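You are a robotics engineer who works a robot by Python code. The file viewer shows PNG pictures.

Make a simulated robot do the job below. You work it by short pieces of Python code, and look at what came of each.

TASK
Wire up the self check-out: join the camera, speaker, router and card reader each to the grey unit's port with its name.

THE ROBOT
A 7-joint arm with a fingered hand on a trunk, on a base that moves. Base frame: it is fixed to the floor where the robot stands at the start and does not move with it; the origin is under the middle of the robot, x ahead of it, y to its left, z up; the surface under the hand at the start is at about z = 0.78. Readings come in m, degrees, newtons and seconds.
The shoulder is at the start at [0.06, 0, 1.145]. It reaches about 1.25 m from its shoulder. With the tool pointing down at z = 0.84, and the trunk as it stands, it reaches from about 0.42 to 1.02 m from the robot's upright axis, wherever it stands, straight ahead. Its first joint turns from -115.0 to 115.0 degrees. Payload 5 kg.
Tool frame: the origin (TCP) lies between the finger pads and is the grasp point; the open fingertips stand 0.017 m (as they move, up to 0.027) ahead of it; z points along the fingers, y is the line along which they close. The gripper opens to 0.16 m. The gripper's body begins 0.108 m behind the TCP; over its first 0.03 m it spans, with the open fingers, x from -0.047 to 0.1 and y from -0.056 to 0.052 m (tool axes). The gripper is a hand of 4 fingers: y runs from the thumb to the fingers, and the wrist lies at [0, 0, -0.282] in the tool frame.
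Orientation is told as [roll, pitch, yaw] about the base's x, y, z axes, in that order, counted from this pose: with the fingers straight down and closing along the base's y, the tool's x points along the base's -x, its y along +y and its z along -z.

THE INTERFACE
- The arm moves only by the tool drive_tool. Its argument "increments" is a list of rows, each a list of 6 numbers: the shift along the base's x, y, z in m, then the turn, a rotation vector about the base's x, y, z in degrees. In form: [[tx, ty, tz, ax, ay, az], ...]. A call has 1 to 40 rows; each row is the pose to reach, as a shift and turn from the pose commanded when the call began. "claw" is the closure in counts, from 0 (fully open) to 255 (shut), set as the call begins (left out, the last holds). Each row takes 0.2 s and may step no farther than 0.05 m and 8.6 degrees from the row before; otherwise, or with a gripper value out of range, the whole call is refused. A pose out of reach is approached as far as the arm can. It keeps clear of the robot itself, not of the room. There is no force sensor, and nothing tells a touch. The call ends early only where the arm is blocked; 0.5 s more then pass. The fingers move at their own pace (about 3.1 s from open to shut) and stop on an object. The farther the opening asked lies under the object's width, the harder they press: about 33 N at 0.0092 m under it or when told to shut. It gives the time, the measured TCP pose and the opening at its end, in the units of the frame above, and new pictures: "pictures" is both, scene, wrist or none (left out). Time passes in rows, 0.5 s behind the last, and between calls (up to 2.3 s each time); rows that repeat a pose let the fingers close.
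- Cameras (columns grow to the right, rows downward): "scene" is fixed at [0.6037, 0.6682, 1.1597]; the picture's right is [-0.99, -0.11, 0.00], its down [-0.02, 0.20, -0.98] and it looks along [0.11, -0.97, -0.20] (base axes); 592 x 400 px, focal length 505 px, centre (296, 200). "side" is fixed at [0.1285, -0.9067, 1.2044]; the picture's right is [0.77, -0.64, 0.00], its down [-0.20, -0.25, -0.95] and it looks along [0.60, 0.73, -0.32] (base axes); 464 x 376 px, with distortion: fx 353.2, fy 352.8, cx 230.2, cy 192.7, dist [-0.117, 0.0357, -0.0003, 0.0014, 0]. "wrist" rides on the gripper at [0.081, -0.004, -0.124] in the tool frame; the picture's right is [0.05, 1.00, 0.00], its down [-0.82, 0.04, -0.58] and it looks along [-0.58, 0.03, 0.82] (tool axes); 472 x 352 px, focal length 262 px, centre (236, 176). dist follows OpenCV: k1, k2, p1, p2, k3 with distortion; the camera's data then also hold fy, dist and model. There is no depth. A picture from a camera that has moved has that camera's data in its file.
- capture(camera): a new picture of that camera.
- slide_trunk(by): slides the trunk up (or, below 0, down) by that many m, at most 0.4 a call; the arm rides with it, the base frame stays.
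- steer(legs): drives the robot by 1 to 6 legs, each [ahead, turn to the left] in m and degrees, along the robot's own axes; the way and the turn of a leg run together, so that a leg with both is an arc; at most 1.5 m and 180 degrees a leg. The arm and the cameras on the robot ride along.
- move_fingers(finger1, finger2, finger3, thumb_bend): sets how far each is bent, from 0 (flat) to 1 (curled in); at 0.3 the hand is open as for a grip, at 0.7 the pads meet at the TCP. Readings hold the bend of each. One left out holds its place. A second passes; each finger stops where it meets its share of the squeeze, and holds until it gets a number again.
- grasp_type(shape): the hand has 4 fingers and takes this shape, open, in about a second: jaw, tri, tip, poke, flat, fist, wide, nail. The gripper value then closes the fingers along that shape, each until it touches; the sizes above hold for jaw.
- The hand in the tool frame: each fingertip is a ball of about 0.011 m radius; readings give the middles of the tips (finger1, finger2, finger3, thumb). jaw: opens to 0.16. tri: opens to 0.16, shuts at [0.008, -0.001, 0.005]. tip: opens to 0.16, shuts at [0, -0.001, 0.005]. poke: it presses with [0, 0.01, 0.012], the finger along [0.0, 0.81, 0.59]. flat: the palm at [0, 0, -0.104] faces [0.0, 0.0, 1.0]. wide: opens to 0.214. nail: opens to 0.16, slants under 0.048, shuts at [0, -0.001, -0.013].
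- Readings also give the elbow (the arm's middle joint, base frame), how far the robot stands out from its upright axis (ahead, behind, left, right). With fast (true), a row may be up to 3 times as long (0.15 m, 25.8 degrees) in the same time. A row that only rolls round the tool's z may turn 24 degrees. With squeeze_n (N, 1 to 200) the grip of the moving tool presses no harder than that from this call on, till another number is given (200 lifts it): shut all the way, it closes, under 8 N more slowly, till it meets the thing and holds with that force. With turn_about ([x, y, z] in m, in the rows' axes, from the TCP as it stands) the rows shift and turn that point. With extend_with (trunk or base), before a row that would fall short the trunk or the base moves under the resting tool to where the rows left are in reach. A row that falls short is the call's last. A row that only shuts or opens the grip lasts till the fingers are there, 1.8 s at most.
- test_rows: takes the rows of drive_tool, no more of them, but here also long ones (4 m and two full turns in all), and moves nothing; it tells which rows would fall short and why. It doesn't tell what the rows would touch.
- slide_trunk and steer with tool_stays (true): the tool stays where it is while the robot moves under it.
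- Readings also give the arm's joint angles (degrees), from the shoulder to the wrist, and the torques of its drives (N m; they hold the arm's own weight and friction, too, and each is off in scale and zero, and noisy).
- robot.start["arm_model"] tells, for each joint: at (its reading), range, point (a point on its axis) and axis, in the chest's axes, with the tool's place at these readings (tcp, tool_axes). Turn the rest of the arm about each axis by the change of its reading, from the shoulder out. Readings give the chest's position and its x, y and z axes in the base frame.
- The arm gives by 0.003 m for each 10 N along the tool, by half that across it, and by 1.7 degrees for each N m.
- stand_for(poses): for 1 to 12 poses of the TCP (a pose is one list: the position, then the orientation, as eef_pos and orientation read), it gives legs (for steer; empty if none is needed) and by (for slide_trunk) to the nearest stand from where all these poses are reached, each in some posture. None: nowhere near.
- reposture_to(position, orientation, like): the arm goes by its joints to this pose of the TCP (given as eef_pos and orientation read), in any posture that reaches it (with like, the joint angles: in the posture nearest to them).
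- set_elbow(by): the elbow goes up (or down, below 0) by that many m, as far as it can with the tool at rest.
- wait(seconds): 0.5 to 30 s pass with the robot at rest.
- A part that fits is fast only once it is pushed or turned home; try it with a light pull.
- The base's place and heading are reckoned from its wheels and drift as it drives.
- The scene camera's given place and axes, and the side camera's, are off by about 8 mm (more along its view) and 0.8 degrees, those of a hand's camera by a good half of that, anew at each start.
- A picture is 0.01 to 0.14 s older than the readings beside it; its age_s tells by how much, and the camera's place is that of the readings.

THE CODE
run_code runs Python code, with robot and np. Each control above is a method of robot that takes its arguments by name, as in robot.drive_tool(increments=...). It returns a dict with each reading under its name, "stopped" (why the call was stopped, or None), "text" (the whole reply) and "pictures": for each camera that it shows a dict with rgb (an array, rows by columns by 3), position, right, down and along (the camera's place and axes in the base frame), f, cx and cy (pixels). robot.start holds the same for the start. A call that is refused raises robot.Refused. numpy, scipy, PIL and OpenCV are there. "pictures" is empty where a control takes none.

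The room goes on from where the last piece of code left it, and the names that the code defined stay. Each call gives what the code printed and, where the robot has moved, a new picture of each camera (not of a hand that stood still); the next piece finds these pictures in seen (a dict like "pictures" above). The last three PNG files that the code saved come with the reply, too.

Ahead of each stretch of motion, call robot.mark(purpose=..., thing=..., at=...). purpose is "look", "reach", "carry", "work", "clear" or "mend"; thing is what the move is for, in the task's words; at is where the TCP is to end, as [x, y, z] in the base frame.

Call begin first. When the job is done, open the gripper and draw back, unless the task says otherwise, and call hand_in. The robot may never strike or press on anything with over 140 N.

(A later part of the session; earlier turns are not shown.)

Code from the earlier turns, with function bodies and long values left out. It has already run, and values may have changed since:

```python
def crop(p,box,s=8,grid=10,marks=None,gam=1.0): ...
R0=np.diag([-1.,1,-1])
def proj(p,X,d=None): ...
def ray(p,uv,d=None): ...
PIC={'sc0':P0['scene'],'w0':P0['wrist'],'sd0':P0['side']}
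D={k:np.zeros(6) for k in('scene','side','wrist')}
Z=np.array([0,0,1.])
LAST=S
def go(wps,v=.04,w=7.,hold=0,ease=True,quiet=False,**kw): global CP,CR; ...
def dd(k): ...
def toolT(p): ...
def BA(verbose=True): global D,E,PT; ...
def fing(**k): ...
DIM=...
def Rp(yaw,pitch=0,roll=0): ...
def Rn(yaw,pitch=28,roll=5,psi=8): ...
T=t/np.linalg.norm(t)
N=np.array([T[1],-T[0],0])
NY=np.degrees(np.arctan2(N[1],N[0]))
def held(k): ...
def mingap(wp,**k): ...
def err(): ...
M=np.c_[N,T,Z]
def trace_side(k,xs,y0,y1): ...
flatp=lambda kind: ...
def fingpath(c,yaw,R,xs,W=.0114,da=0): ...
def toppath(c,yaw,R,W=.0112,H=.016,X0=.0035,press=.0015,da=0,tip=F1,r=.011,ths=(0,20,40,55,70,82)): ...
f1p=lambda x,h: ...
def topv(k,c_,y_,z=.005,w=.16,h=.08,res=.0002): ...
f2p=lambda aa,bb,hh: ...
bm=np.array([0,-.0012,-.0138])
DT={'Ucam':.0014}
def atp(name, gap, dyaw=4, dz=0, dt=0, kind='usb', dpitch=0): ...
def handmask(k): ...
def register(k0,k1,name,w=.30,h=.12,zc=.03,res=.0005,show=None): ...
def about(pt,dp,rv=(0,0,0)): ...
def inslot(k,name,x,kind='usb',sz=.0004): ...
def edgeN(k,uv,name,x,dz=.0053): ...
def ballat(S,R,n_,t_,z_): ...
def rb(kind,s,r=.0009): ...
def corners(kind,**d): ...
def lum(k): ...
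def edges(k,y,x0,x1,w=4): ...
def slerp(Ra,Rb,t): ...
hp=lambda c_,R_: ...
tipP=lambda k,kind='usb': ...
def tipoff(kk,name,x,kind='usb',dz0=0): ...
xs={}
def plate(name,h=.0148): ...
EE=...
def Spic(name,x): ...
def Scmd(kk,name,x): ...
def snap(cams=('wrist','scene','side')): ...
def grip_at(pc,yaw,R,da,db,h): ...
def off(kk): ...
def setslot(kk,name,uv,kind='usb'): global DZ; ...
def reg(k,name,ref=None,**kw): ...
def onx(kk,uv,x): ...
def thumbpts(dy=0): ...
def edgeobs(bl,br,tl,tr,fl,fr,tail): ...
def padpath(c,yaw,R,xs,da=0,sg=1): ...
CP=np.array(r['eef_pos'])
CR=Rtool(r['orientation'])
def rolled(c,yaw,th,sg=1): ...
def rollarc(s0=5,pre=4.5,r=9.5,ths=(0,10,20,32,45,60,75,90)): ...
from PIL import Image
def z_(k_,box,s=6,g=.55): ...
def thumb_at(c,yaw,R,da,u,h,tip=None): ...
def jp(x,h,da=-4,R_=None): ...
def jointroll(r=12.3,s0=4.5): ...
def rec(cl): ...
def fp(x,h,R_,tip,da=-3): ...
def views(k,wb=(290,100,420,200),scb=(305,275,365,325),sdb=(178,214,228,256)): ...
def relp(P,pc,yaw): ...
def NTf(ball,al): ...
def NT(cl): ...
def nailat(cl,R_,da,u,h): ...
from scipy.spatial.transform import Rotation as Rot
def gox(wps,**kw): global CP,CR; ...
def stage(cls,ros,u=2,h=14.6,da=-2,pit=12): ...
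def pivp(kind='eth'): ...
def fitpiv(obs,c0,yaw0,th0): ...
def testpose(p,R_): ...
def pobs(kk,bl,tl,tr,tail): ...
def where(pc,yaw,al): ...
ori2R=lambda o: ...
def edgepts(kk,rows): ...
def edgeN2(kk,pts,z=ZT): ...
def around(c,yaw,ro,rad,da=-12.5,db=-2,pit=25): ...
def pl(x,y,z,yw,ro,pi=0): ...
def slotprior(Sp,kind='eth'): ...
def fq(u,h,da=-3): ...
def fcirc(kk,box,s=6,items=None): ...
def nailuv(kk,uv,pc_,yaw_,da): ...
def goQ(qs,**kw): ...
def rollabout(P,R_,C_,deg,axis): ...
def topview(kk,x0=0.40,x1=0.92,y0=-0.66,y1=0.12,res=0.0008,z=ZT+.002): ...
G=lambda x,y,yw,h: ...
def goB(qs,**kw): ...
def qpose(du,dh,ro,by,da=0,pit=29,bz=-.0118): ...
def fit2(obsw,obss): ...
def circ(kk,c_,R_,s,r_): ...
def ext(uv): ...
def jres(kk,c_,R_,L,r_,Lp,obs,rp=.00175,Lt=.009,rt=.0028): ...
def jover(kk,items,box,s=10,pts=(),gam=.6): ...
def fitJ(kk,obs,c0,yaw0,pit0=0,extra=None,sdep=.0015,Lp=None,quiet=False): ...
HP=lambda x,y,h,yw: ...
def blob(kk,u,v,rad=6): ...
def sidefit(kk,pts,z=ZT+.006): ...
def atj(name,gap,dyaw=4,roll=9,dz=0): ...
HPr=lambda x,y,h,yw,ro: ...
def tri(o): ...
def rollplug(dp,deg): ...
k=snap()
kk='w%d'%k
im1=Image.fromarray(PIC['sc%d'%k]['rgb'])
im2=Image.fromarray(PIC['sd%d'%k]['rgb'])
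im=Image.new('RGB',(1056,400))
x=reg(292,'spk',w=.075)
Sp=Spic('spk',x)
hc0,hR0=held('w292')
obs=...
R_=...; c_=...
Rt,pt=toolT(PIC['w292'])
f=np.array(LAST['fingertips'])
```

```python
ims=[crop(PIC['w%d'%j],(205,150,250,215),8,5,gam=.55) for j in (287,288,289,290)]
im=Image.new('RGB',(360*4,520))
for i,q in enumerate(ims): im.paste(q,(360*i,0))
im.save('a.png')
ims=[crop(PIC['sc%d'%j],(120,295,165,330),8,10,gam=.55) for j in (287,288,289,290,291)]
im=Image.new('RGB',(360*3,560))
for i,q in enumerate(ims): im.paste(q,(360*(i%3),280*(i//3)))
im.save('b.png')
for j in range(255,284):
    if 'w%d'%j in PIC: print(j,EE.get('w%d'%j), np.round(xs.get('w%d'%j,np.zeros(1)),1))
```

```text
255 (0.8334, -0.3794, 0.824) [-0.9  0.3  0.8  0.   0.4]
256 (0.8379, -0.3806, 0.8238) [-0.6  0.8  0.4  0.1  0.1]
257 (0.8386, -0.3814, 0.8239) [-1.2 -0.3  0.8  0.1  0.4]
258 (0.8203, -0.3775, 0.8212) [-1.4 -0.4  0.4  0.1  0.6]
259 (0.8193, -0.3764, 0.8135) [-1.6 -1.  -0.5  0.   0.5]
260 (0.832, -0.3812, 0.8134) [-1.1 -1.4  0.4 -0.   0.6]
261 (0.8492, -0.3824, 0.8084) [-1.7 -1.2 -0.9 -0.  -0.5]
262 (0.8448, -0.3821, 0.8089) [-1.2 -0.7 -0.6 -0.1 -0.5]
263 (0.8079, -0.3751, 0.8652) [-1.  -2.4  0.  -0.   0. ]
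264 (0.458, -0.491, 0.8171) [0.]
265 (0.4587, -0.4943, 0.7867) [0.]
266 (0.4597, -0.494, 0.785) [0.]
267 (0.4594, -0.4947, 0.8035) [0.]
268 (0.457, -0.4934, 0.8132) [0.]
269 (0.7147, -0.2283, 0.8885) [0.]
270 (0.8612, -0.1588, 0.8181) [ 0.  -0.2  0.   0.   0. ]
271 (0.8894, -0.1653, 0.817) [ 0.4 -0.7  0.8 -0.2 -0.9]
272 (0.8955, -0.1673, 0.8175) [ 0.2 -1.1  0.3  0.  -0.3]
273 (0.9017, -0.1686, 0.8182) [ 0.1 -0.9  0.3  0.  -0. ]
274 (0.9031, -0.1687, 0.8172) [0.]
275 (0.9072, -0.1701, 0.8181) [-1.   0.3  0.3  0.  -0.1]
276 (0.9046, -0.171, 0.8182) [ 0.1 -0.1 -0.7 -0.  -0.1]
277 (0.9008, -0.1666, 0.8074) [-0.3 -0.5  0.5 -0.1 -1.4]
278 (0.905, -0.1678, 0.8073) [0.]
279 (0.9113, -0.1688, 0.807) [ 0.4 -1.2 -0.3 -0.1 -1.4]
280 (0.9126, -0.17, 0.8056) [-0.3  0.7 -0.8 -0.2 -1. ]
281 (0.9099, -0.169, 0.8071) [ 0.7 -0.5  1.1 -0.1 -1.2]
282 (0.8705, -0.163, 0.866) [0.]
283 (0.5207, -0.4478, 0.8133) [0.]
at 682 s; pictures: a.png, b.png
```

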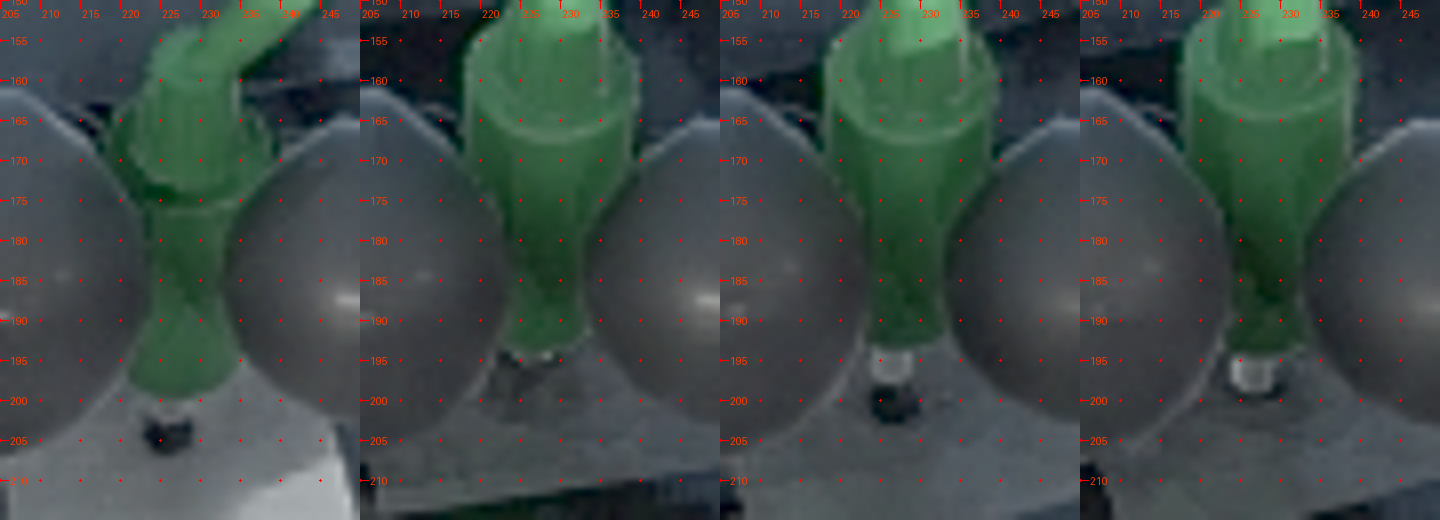

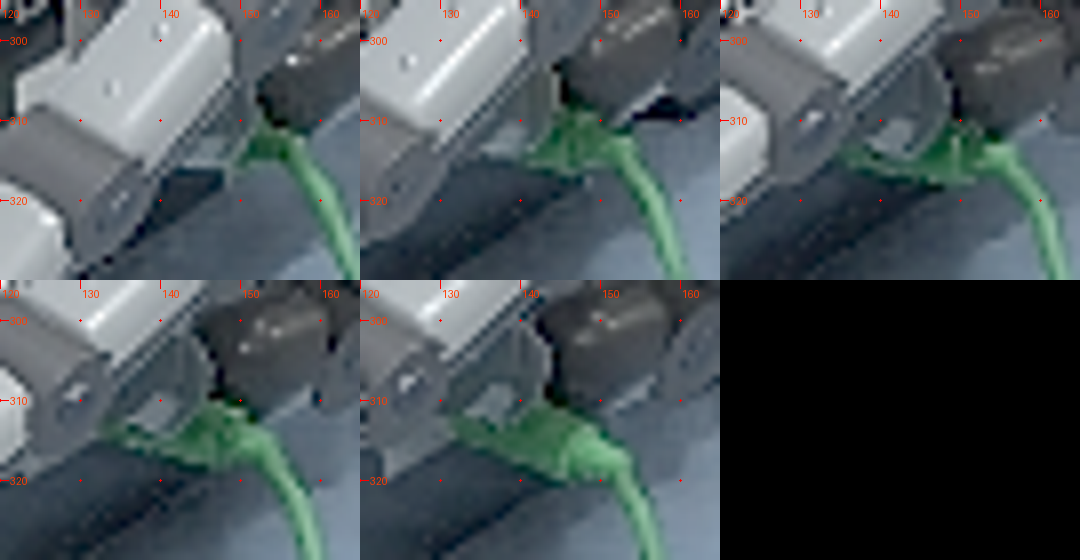

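```python
js=(271,272,273,274,275,276,277,292)
ims=[crop(PIC['w%d'%j],(205,140,250,210),7,5,gam=.55) for j in js]
im=Image.new('RGB',(315*4,490*2))
for i,q in enumerate(ims): im.paste(q,(315*(i%4),490*(i//4)))
im.save('a.png')
for j in (270,271,272,273,274,275,276,286,287,288,289,290,291):
    nm='Uspk' if j<280 else 'spk'
    Rt,pt=toolT(PIC['w%d'%j])
    print(j,((pt+Rt@bm-PT[nm])@M*1e3).round(1),((np.array(EE['w%d'%j])+Rt@bm-PT[nm])@M*1e3).round(1),Rot.from_matrix(Rt@R0.T).as_euler('yxz',degrees=True).round(1))
```

```text
270 [-71.   -3.6  11.2] [-70.8  -4.5  11.5] [-24.    4.  -11.1]
271 [-42.5  -1.7   9.9] [-41.9  -2.9  10.4] [-23.9   4.1 -11. ]
272 [-35.7  -2.5   9.8] [-35.5  -3.2  10.9] [-24.    4.1 -11.1]
273 [-28.9  -2.   10.5] [-29.2  -2.7  11.6] [-23.9   4.  -11.1]
274 [-28.8  -2.   10.3] [-27.8  -2.4  10.6] [-23.9   4.  -11.1]
275 [-24.1  -3.6  12.1] [-23.4  -2.8  11.5] [-23.8   3.9  -9.1]
276 [-27.1  -3.5  11.7] [-25.6  -4.3  11.6] [-23.8   3.9  -9.1]
286 [-72.4  -3.4  10.2] [-69.5  -1.6  11.1] [-22.5  13.7 -11.9]
287 [-41.4  -2.6  10.1] [-40.7  -4.2  10.7] [-22.3  13.6 -11.8]
288 [-27.9  -3.5  11.2] [-29.1  -3.4  10.2] [-22.5  13.6 -11.7]
289 [-34.7  -4.7   9.2] [-34.5  -5.    9.6] [-22.5  21.4 -11.6]
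290 [-29.9  -4.4   9.9] [-29.6  -4.1   7.4] [-22.5  21.6 -11.4]
291 [-24.8  -3.8   8.8] [-23.3  -3.9   8.7] [-22.3  21.6 -11.5]
at 682 s; pictures: a.png
```

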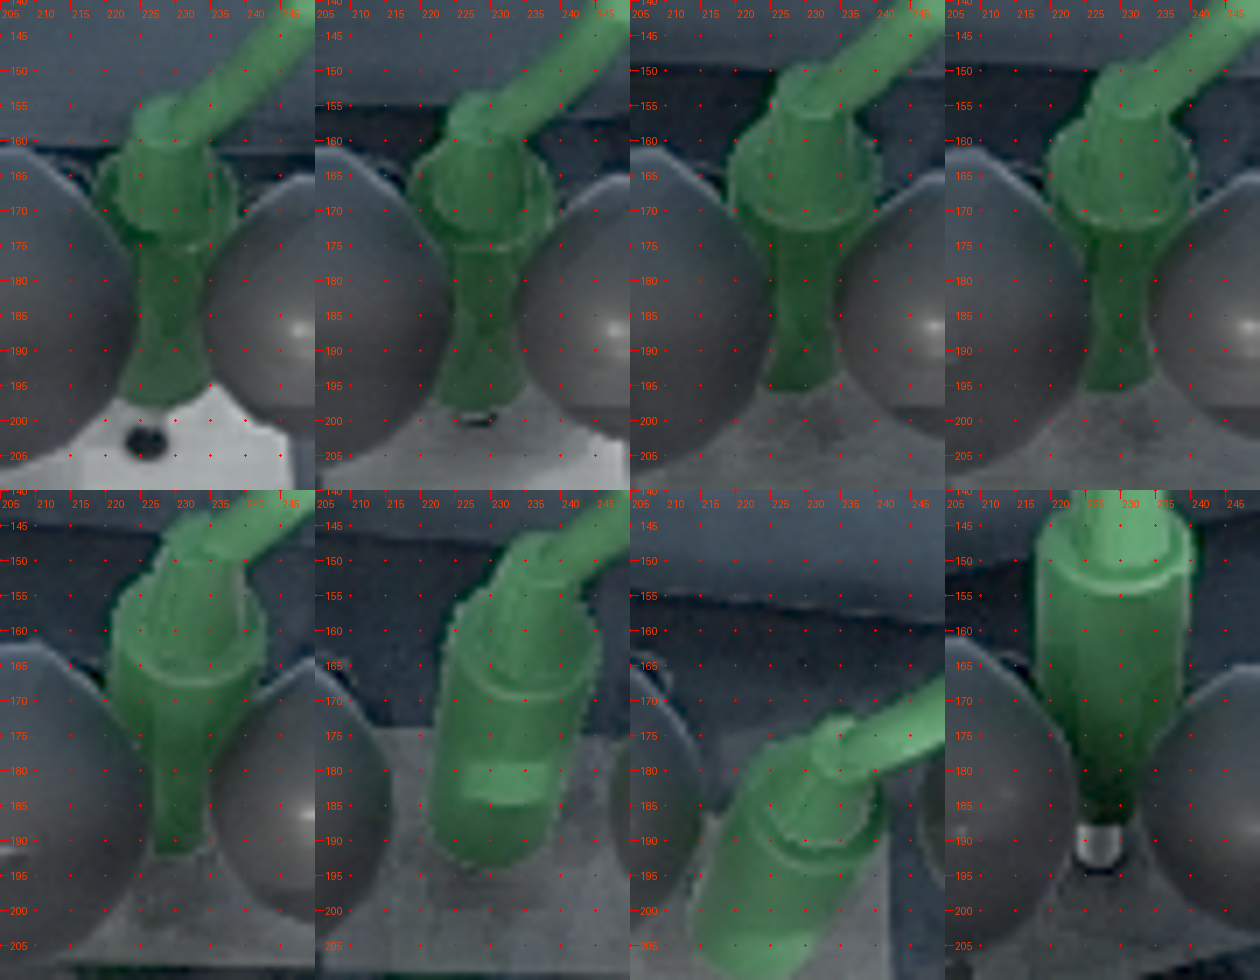

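```python
crop(PIC['w276'],(205,135,265,205),13,5,gam=.55).save('a.png')
crop(PIC['w292'],(200,125,260,200),13,5,gam=.8).save('b.png')
ps=PIC['sc292']
for pit in (0,-4,-8,-12):
    R_=Rp(NY+2,pit,0); tip=PT['spk']
    pts=np.array([tip-R_[:,0]*d_ for d_ in (.0128,.0408)])
    uv=proj(ps,pts,dd('sc292')); print(pit,uv.round(1),((uv[1]-uv[0])[1]/(uv[1]-uv[0])[0]).round(3))
crop(ps,(125,303,160,326),28,5,gam=.7).save('c.png')
```

```text
0 [[135.4 309.8]
 [150.  312.1]] 0.158
-4 [[135.5 310.3]
 [150.1 313.8]] 0.235
-8 [[135.4 310.9]
 [150.1 315.4]] 0.312
-12 [[135.4 311.3]
 [149.9 317. ]] 0.389
at 682 s; pictures: a.png, b.png, c.png
```

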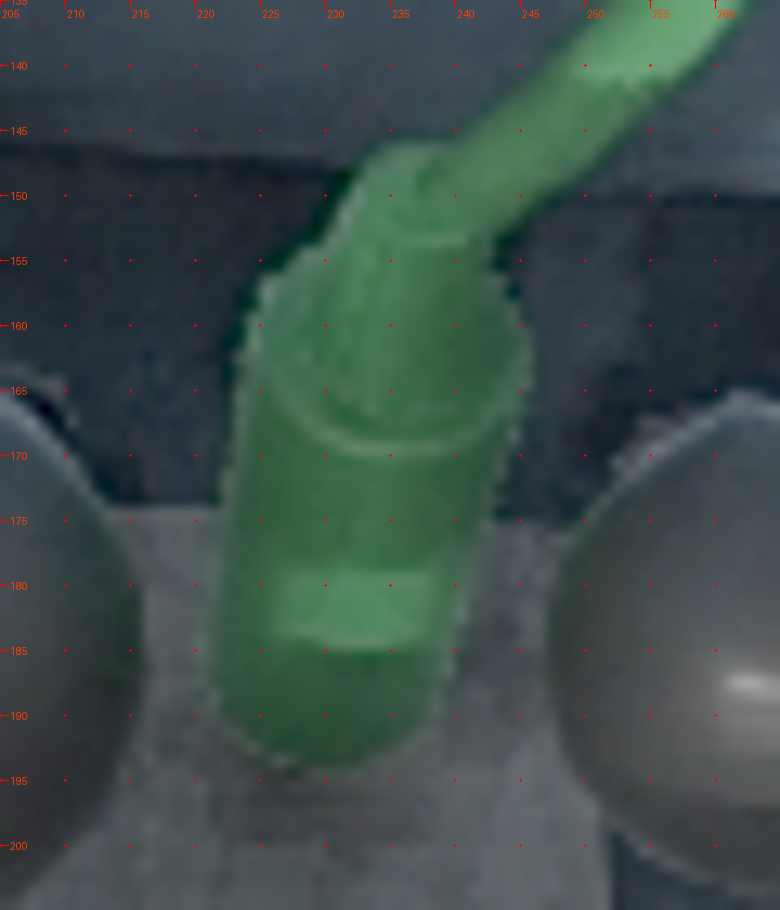

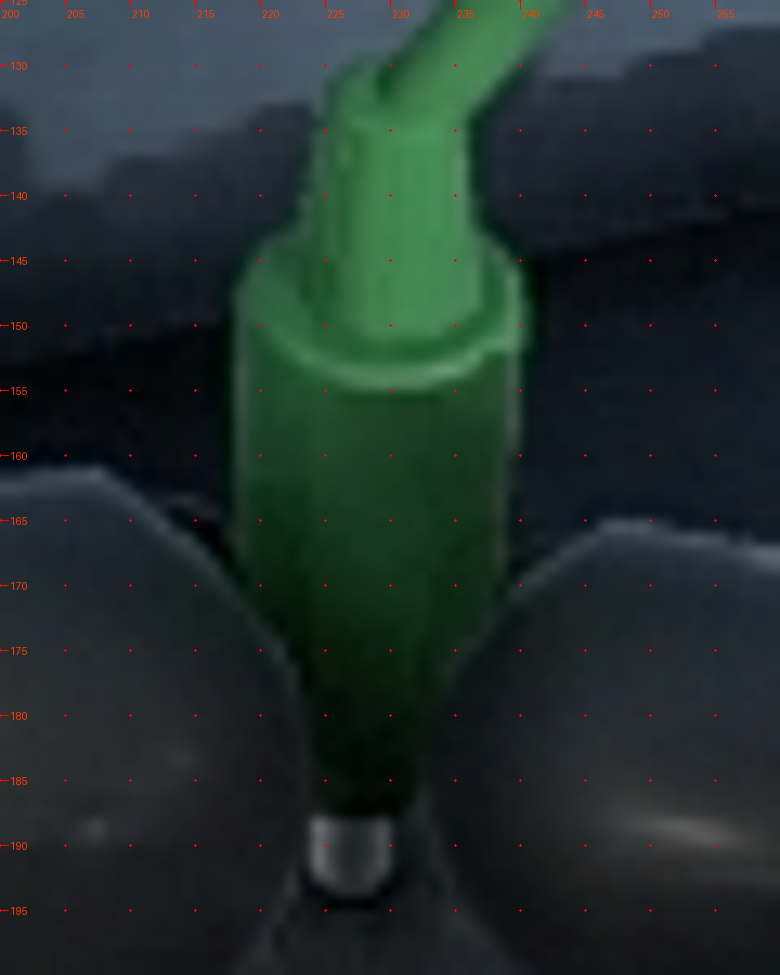

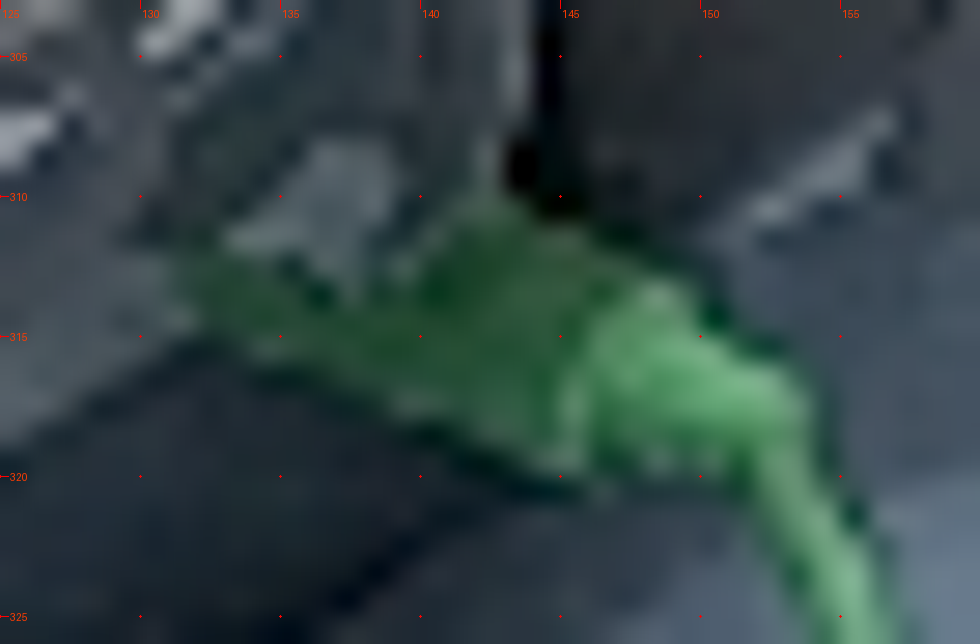

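```python
S1=Spic('Uspk',xs['w276'])
def mk(S_,w_=.0002):
    def ex(c,R_,Lp):
        t=(S_-c)@N/(R_[:,0]@N); X=c+R_[:,0]*t
        return [(X-S_)@T/w_,(X-S_)@Z/w_]
    return ex
ob1=dict(rear=dict(l=223.2,r=245.4,b=170.0),front=dict(b=194.2,l=221.0,r=238.9),tail=dict(t=146.0))
c_,R_,_=fitJ('w276',ob1,S1-N*.022,NY+2,0,extra=mk(S1,.0005),sdep=.01,Lp=.0128)
print('ref centre',((c_-S1)@M*1e3).round(1),(R_[:,0]@M).round(3))
jover('w276',[(c_,R_)],(205,135,265,205),12,pts=[S1]).save('a.png')
for dn in (-2,0,2):
    cam_,v=ray(PIC['w292'],(227.0,191.9),D['wrist']); X=cam_+v*((Sp+N*dn*1e-3-cam_)@N)/(v@N)
    ob=dict(rear=dict(l=218.0,r=240.6,b=154.9),front=dict(b=187.8),tail=dict(t=129.2))
    c_,R_,_=fitJ('w292',ob,X-N*.027,NY+2,-8,extra=mk(X,.0002),sdep=.01,Lp=.0128)
    print(dn,'centre',((c_-X)@M*1e3).round(1),(R_[:,0]@M).round(3),'ball',((pt+Rt@bm-X)@M*1e3).round(1))
```

```text
[  0.9028  -0.1688   0.8197 -12.211   -0.0438   0.0128] sd [1.1 0.2 0.6 0.4 0.8 0.1] [ 2.2 -2.3 -0.  -0.9  0.3 -0.1  0.3 -0.1  0.  -0.3  1.3]
ref centre [-22.1  -1.6   0.7] [0.998 0.067 0.001]
[  0.933   -0.0472   0.815  -14.5473  -6.926    0.0128] sd [0.8 0.1 0.4 0.5 0.9 0.1] [ 2.  -2.1 -0.3 -1.2  0.9  0.2  0.  -0.2  0.6]
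-2 centre [-26.2  -0.7  -3.1] [0.992 0.027 0.121] ball [-23.6  -5.3   9.8]
[  0.9351  -0.0471   0.8136 -14.8405  -7.6559   0.0128] sd [0.8 0.1 0.4 0.5 0.9 0.1] [ 2.5 -2.6 -0.8 -1.7  1.7  0.2  0.  -0.2  0.8]
0 centre [-26.2  -0.6  -3.4] [0.991 0.021 0.133] ball [-25.6  -5.9  10.9]
[  0.9373  -0.0469   0.8122 -15.1404  -8.3977   0.0128] sd [0.8 0.1 0.4 0.5 1.  0.1] [ 3.1 -3.2 -1.4 -2.3  2.6  0.2  0.  -0.3  1. ]
2 centre [-26.1  -0.5  -3.7] [0.989 0.016 0.146] ball [-27.6  -6.5  11.9]
at 682 s; pictures: a.png
```

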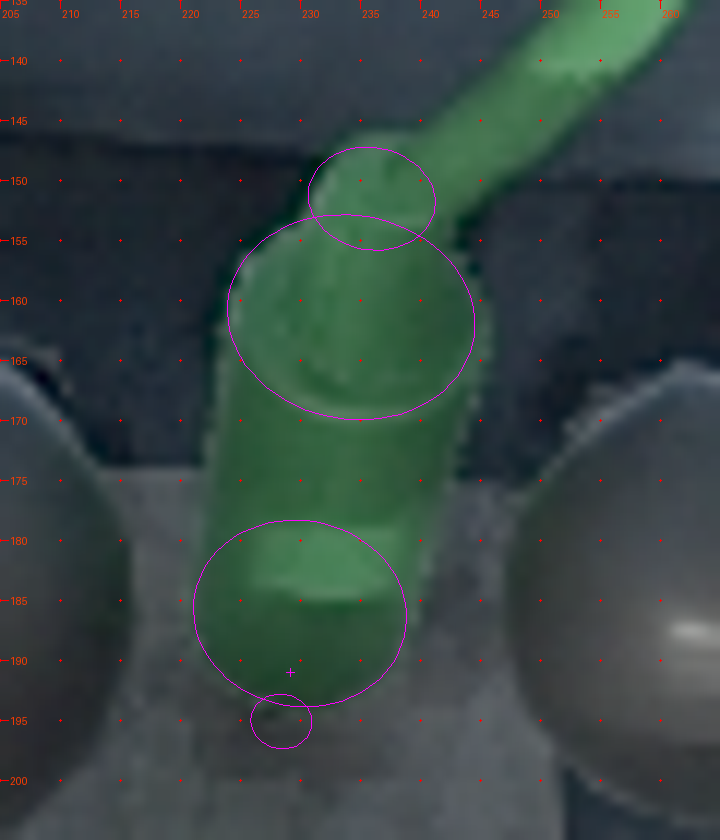

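```python
p,Rr=about(CP,(.3,-.7,3.2))
robot.mark(purpose='mend',thing='green plug at the speaker',at=[float(v) for v in p])
go([(p,Rr)],v=.0012,hold=1)
k=snap(); kk='w%d'%k; x=reg(k,'spk',w=.075)
crop(PIC[kk],(200,125,260,205),12,5,gam=.6).save('a.png')
crop(PIC['sc%d'%k],(122,298,162,326),24,5,gam=.7).save('b.png')
print(LAST['fingertips'],LAST['joint torques'] if 'joint torques' in LAST else '')
```

```text
{'t': 683.2, 'stopped': None, 'eef_pos': [0.9417, -0.0499, 0.8207], 'orientation': [23.3, -20.7, -20.1], 'gripper_width': 0.124, 'bend': [0.02, 0.76, 0.03, 0.88], 'fingertips': [[0.0296, 0.1225, -0.0135], [0.0006, 0.0068, -0.0135], [-0.0297, 0.1227, -0.0144], [0.0005, -0.0135, -0.0156]], 'joint angles': [-5.3, 67.6, -23.1, 80.5, -93.2, -35.5, 31.1], 'joint torques': [0.44, -50.83, -12.31, -11.53, 0.58, -1.05, -0.47]}
rows 6 err mm [-1.1 -2.2  0. ] deg [0.03 0.04 0.2 ]
snap 293
face shift T,Z,N mm, roll,yaw [ 2.11 -1.22  1.87 -0.08 -0.  ] corr 0.83 13064
[[0.0296, 0.1225, -0.0135], [0.0006, 0.0068, -0.0135], [-0.0297, 0.1227, -0.0144], [0.0005, -0.0135, -0.0156]] [0.44, -50.83, -12.31, -11.53, 0.58, -1.05, -0.47]
at 683 s; pictures: scene, wrist, side, a.png, b.png
```

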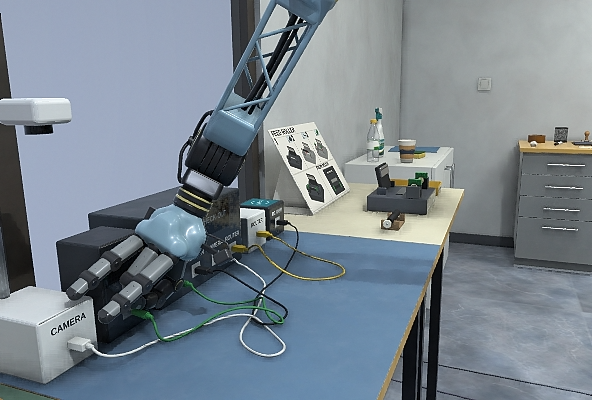

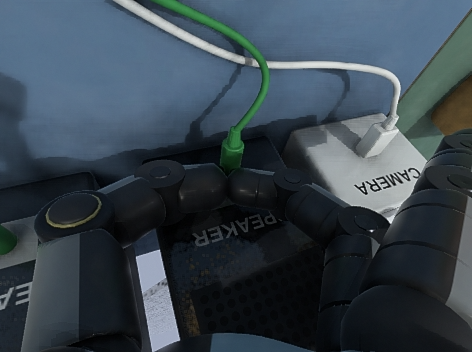

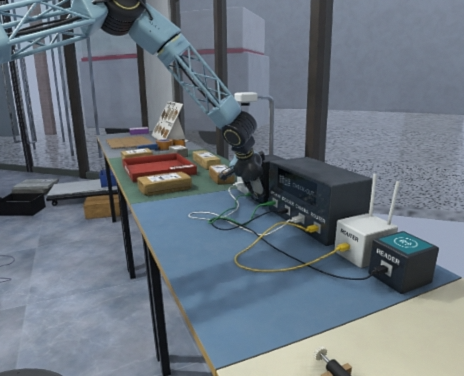

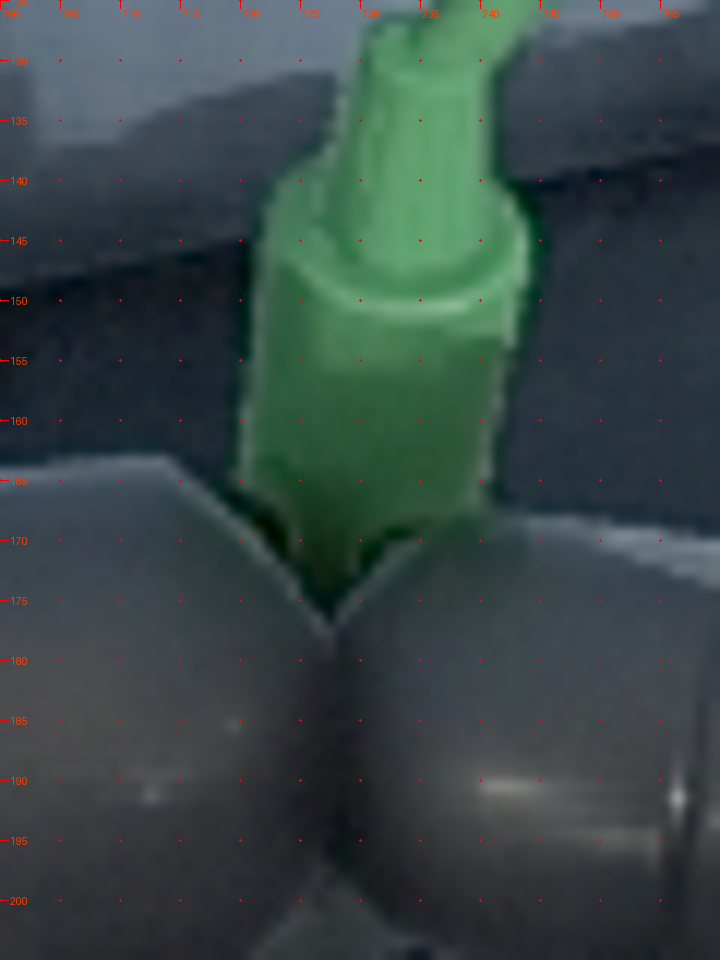

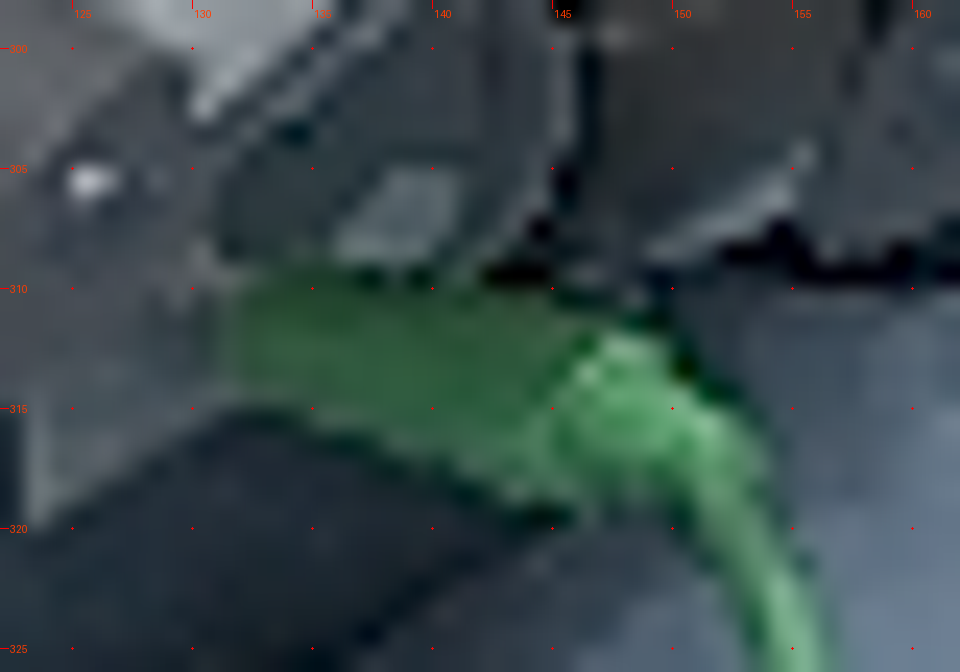

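```python
def onface(kk,uv,dn=0):
    c_,v=ray(PIC[kk],uv,dd(kk)); X=c_+v*((PT['spk']+N*dn-c_)@N)/(v@N); return ((X-PT['spk'])@M*1e3).round(1)
crop(PIC['sc293'],(0,220,200,390),6,10,gam=.6).save('a.png')
crop(PIC['w286'],(100,130,472,352),3,20,gam=.55).save('b.png')
Sp3=Spic('spk',xs['w293']); Rt,pt=toolT(PIC['w293'])
ob=dict(rear=dict(l=221.6,r=244.2,b=151.5),tail=dict(t=126.0))
for dn in (-1.5,0):
    S_=Sp3+N*dn*1e-3+Z*(-dn)*.6e-3
    def ex(c,R_,Lp,S_=S_):
        return mk(S_,.0003)(c,R_,Lp)+[((c-S_)@N+.0262)/.001]
    c_,R_,_=fitJ('w293',ob,S_-N*.027,NY+2,-8,extra=ex,sdep=.01,Lp=.0128)
    print('centre',((c_-S_)@M*1e3).round(1),(R_[:,0]@M).round(3),'TCP bm',((pt+Rt@bm-S_)@M*1e3).round(1))
jover('w293',[(c_,R_)],(200,120,260,200),11,pts=[Sp3]).save('c.png')
for j in (287,288,289,290,291,292,293):
    kk_='w%d'%j; print(j,((Scmd(kk_,'spk',xs[kk_])-PT['spk'])@M*1e3).round(1))
print('cmd ball',((CP+CR@bm-PT['spk'])@M*1e3).round(1),'read',((np.array(LAST['eef_pos'])+CR@bm-PT['spk'])@M*1e3).round(1))
```

```text
[  0.9336  -0.0457   0.8163 -15.5781  -3.5698   0.0128] sd [0.9 0.1 0.4 0.6 1.  0.1] [ 2.1 -2.2 -0.3  0.4  0.   0.   0.1  0.  -1.4]
centre [-27.6  -0.2  -1.7] [0.998 0.009 0.062] TCP bm [-23.8  -6.8  12.9]
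[  0.9347  -0.0457   0.8154 -16.2126  -3.5406   0.0128] sd [0.9 0.1 0.4 0.6 1.  0.1] [ 2.4 -2.5 -0.6  0.8  0.   0.   0.1  0.1 -1.8]
centre [-28.    0.1  -1.7] [ 0.998 -0.002  0.062] TCP bm [-25.3  -6.8  13.8]
287 [ 2.5  0.9 -0.2]
288 [ 0.3  1.  -1.6]
289 [0.6 1.  0.1]
290 [ 0.9  1.8 -1.8]
291 [ 2.3  1.9 -1.9]
292 [ 2.3  1.9 -1.9]
293 [ 2.2  1.1 -0.8]
cmd ball [-22.6  -3.3  13. ] read [-23.1  -5.7  13. ]
at 683 s; pictures: a.png, b.png, c.png
```

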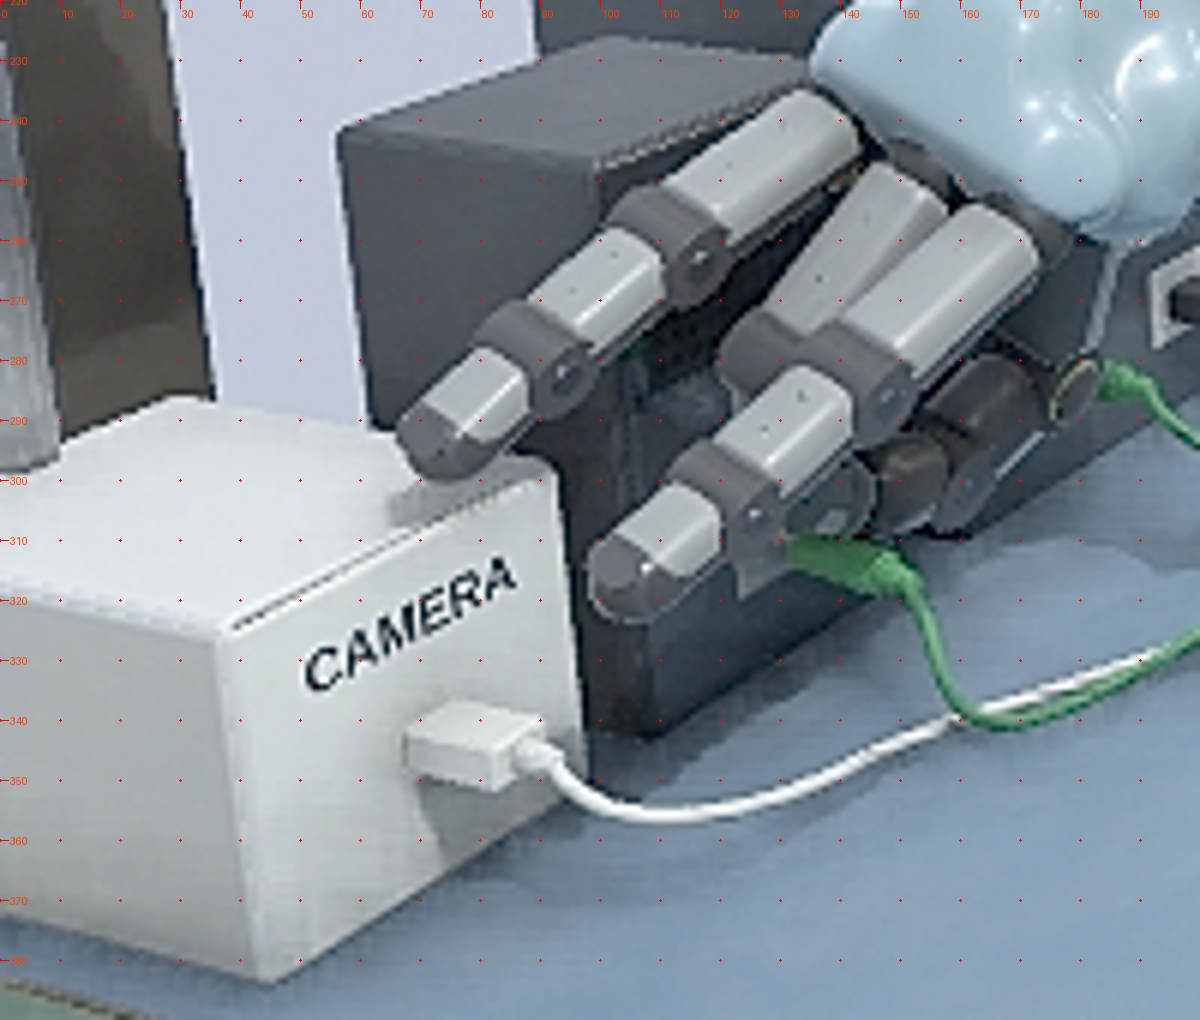

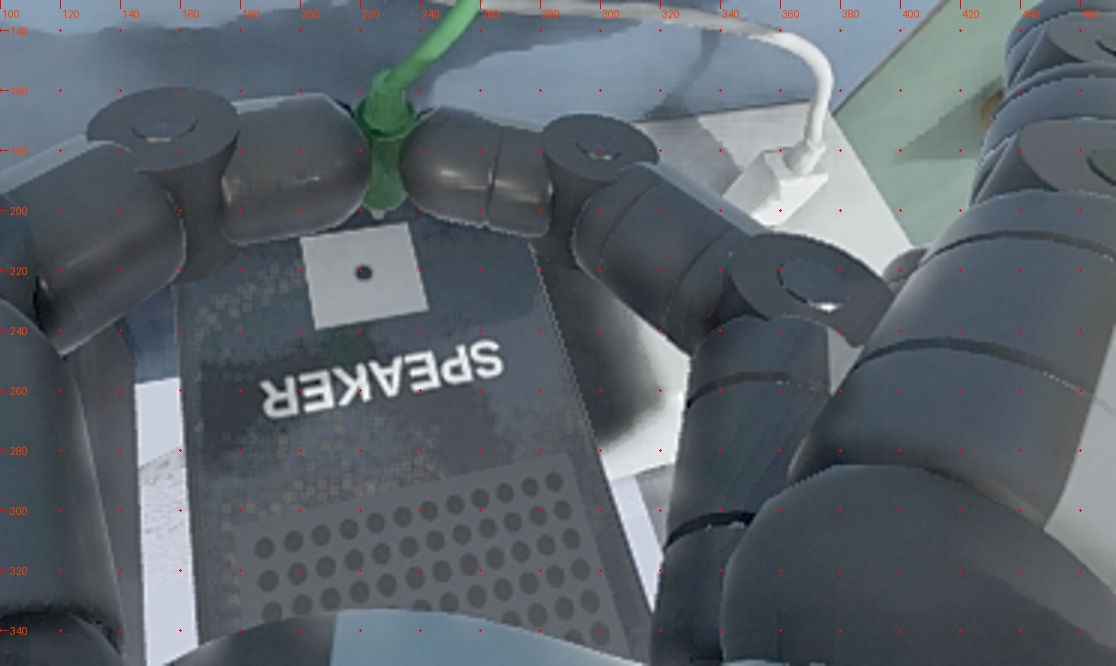

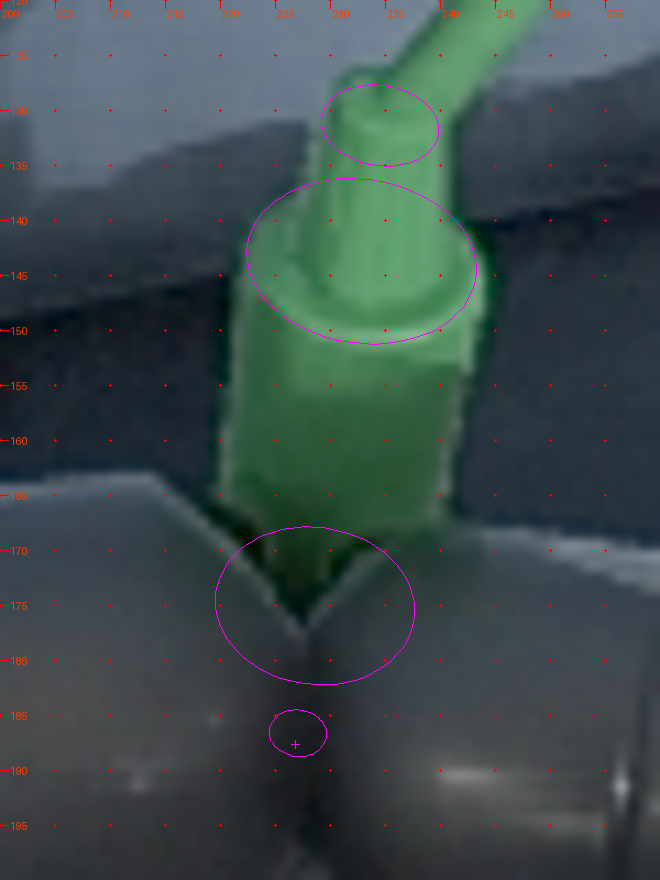

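```python
for nm,uv in dict(hole=(128.5,309.5),camTL=(36,325),camTR=(92,298),camBL=(44,383),spkTL=(98,246.5),spkBL=(108,343)).items(): print(nm,onface('sc293',uv))
for uv in ((277,214),(319,335),(159,230),(164,350),(406,213)): print(uv,onface('w286',uv))
F1f=np.array([.030,.1235,-.013]);F3f=np.array([-.030,.1235,-.013])
S=PT['spk']+M@np.array([1.3,1.3,-1.0])*1e-3
def rel(P): return ((P-PT['spk'])@M*1e3).round(0)
print('now',[rel(CP+CR@q) for q in (F1f,F3f,np.array([-.03,.07,-.07]),np.array([-.03,.045,-.11]),np.array([-.05,0,-.13]))])
for dy,pi_,ro in ((13,31,14),(8,31,20),(8,34,18),(6,34,22),(10,32,18),(5,36,22)):
    Rr=Rn(NY+dy,pi_,ro,0)
    p,_=ballat(S,Rr,-19,0,0)
    print(dy,pi_,ro,[rel(p+Rr@q) for q in (F1f,F3f,np.array([-.03,.07,-.07]),np.array([-.03,.045,-.11]),np.array([-.05,0,-.13]))])
print(Rot.from_matrix(CR@R0.T).as_euler('yxz',degrees=True))
```

```text
hole [-0.   1.  -0.8]
camTL [ -0.  172.1  50.3]
camTR [ 0.  74.4 48.5]
camBL [ -0.  171.6 -33.3]
spkTL [ -0.   52.7 121.1]
spkBL [ -0.   52.1 -34.6]
(277, 214) [-0.  48.5  0.8]
(319, 335) [-0.  49.8 91.5]
(159, 230) [ -0.  -48.7  -1.4]
(164, 350) [ -0.  -50.7  77.5]
(406, 213) [  0.  169.3  19.6]
now [array([-59., 115.,  48.]), array([ -3., 110.,  69.]), array([-20.,  40.,  98.]), array([-32.,   2., 123.]), array([-17., -49., 131.])]
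13 31 14 [array([-70., 117.,  14.]), array([-19., 122.,  43.]), array([-33.,  53.,  78.]), array([-46.,  17., 105.]), array([-28., -31., 121.])]
8 31 20 [array([-60., 119.,  26.]), array([ -7., 116.,  56.]), array([-27.,  46.,  83.]), array([-43.,   8., 107.]), array([-29., -42., 117.])]
8 34 18 [array([-59., 121.,  21.]), array([ -8., 117.,  53.]), array([-31.,  48.,  81.]), array([-48.,  11., 105.]), array([-36., -39., 118.])]
6 34 22 [array([-55., 120.,  30.]), array([ -4., 113.,  61.]), array([-29.,  43.,  84.]), array([-47.,   5., 106.]), array([-36., -46., 115.])]
10 32 18 [array([-64., 119.,  22.]), array([-12., 118.,  52.]), array([-30.,  48.,  81.]), array([-45.,  10., 106.]), array([-30., -39., 118.])]
5 36 22 [array([-52., 121.,  29.]), array([ -3., 112.,  61.]), array([-30.,  43.,  84.]), array([-50.,   6., 105.]), array([-42., -46., 114.])]
[-22.4078  21.6899 -11.6246]
at 683 s; pictures: none, as the robot has not moved
```

```python
S=PT['spk']+M@np.array([1.3,1.3,-1.0])*1e-3
bm=np.array([0,-.0012,-.0128])
RG=Rn(NY+9,35,22,0)
pg,_=ballat(S,RG,-32.6,1.2,-3.0)
robot.mark(purpose='reach',thing='green plug at the speaker',at=[float(v) for v in pg])
p1=CP-CR[:,2]*.002
go([(p1,CR)],v=.003,ease=False,quiet=True)
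b0=CP+CR@bm; b1=pg+RG@bm; Ra=CR.copy()
wps=[(p1,Ra),(p1,Ra)]
for s_ in (.06,.2,.4,.6,.8,.93,1.):
    Rs=slerp(Ra,RG,s_); wps.append((b0+(b1-b0)*s_-Rs@bm,Rs))
gox(wps,claw=220)
k=snap(); kk='w%d'%k; x=reg(k,'spk',w=.075)
crop(PIC[kk],(190,135,270,235),10,5,gam=.6).save('a.png')
crop(PIC['sc%d'%k],(122,298,162,326),24,5,gam=.7).save('b.png')
print(LAST['fingertips'],((np.array(LAST['eef_pos'])+CR@bm-S)@M*1e3).round(1))
```

```text
686.7 None err [-0.2 -1.5  0.1] [-0.0003, 0.0208, -0.011] [-0.0003, -0.023, -0.0136] 0.0201
snap 294
face shift T,Z,N mm, roll,yaw [ 1.78  0.99  0.95 -0.03 -0.  ] corr 0.86 17599
[[0.0301, 0.1255, -0.0152], [-0.0003, 0.0208, -0.011], [-0.0298, 0.1227, -0.0125], [-0.0003, -0.023, -0.0136]] [-32.3  -0.3  -2.9]
at 687 s; pictures: scene, wrist, side, a.png, b.png
```

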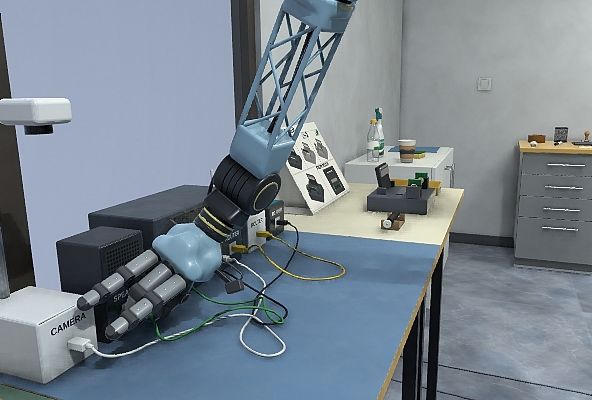

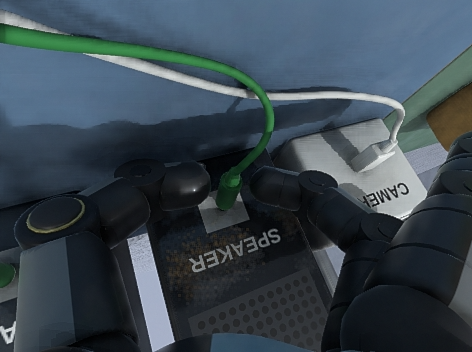

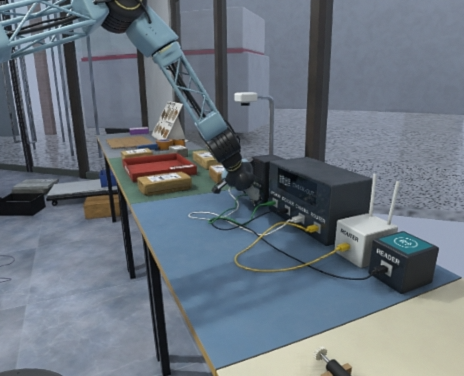

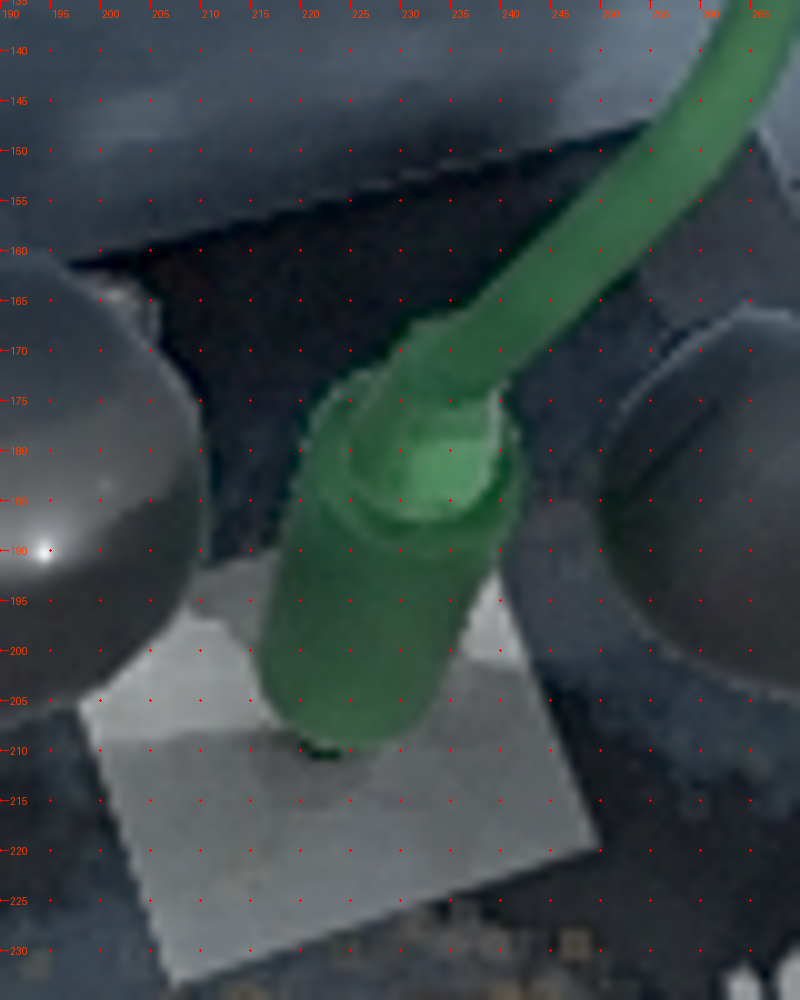

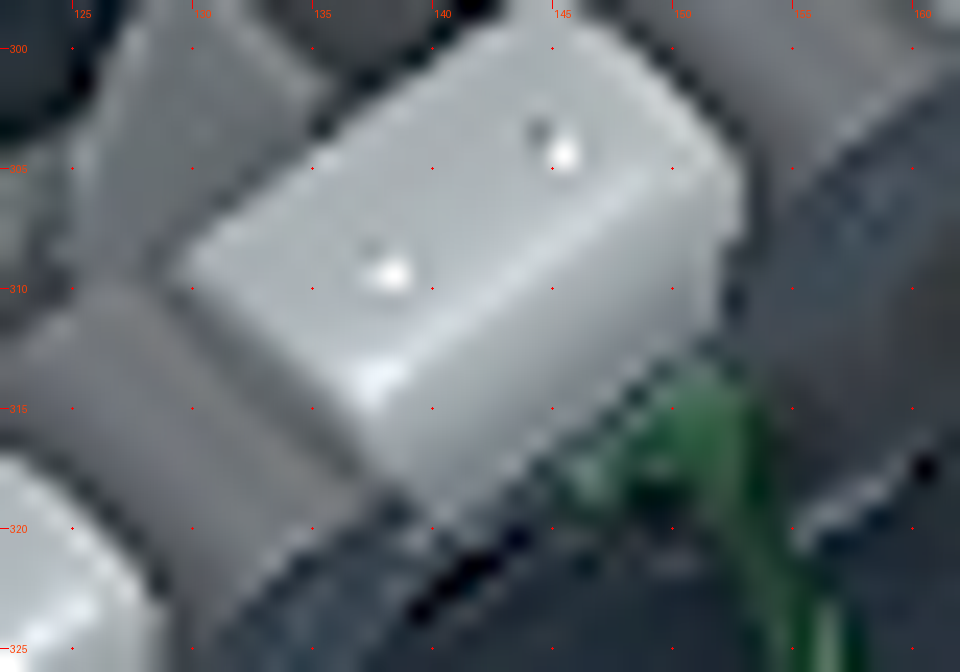

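```python
Sp4=Spic('spk',xs['w294']); Rt,pt=toolT(PIC['w294'])
print(proj(PIC['w294'],Sp4,dd('w294')))
ob=dict(rear=dict(l=220.3,r=242.2,b=190.2),front=dict(l=215.8,b=210.0),tail=dict(t=166.5))
for dn in (-1.5,0):
    cam_,v=ray(PIC['w294'],(222.5,207.2),D['wrist']); X=cam_+v*((Sp4+N*dn*1e-3-cam_)@N)/(v@N)
    c_,R_,_=fitJ('w294',ob,X-N*.027,NY+2,-5,extra=mk(X,.0003),sdep=.01,Lp=.0128)
    bq=pt+Rt@bm
    print('centre',((c_-X)@M*1e3).round(1),(R_[:,0]@M).round(3),'ball',((bq-X)@M*1e3).round(1),'ball in plug',((bq-c_)@R_*1e3).round(1), 'X-S',((X-Sp4)@M*1e3).round(1))
jover('w294',[(c_,R_)],(195,150,265,235),11,pts=[Sp4,bq]).save('a.png')
```

```text
[222.6441 207.8032]
[  0.9356  -0.0463   0.8169 -16.901   -6.0165   0.0128] sd [1.2 0.1 0.3 0.6 0.6 0.1] [ 1.4 -1.5 -0.3 -0.3 -0.9  0.6  0.3  0.   0.1  1. ]
centre [-24.5   0.4  -2.3] [ 0.994 -0.014  0.105] ball [-31.9  -0.3  -3.3] ball in plug [-7.5 -0.8 -0.3] X-S [-1.5 -0.3 -0.1]
[  0.9371  -0.0464   0.8165 -17.105   -6.257    0.0128] sd [1.2 0.1 0.3 0.6 0.6 0.1] [ 1.7 -1.8 -0.6 -0.1 -1.1  0.9  0.3  0.  -0.1  1.2]
centre [-24.6   0.4  -2.3] [ 0.994 -0.018  0.109] ball [-33.4  -0.7  -3. ] ball in plug [-8.8 -1.2  0.3] X-S [ 0.   0.  -0.4]
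at 687 s; pictures: a.png
```

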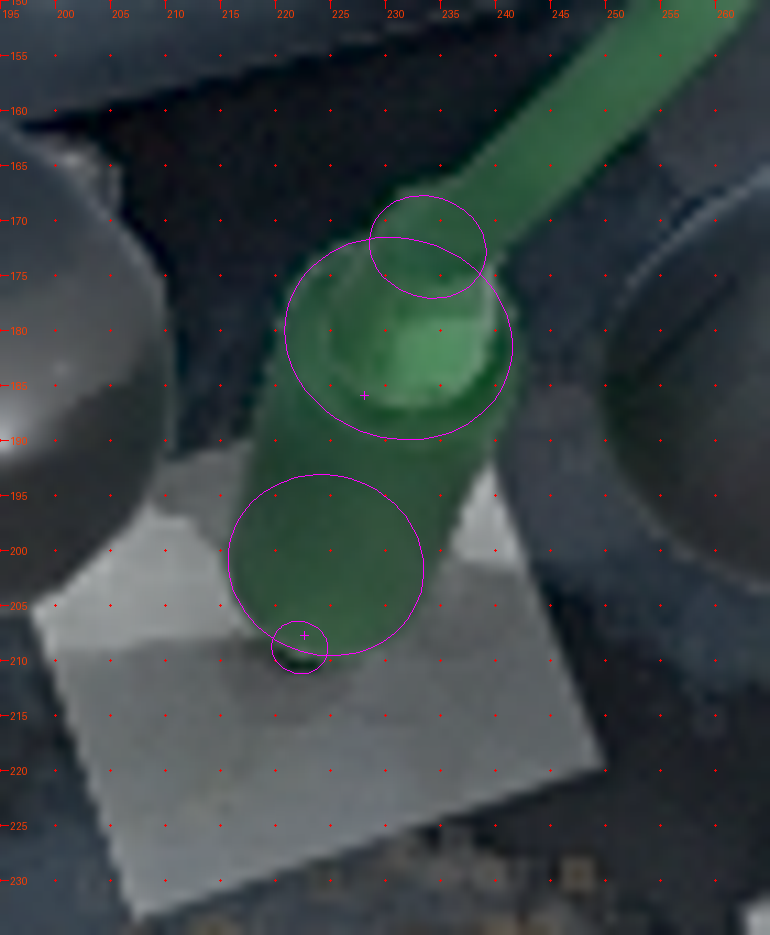

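```python
gox([(CP.copy(),CR)]*3,claw=250,squeeze_n=25)
print(LAST['bend'])
if max(LAST['bend'][0],LAST['bend'][2])>.06: fing(finger1=0,finger3=0)
k=snap(); kk='w%d'%k; x=reg(k,'spk',w=.075)
crop(PIC[kk],(190,135,270,235),10,5,gam=.6).save('a.png')
print(LAST['fingertips'],((np.array(LAST['eef_pos'])+CR@bm-S)@M*1e3).round(1))
```

```text
688.4 None err [-0.1 -2.6  0. ] [-0.0002, 0.0128, -0.0124] [0.0001, -0.0164, -0.0143] 0.0079
[0.18, 0.74, 0.18, 0.87]
689.4 0.1291 [0.01, 0.74, 0.0, 0.87] [[0.0307, 0.1245, -0.0151], [-0.0002, 0.0128, -0.0124], [-0.029, 0.1263, -0.0164], [0.0001, -0.0164, -0.0143]] [0.9376, -0.0429, 0.8059] [26.0, -32.1, -21.6]
snap 295
face shift T,Z,N mm, roll,yaw [ 1.03  1.28  1.64 -0.16 -0.04] corr 0.86 17558
[[0.0307, 0.1245, -0.0151], [-0.0002, 0.0128, -0.0124], [-0.029, 0.1263, -0.0164], [0.0001, -0.0164, -0.0143]] [-31.9  -1.3  -2.9]
at 689 s; pictures: scene, wrist, side, a.png
```

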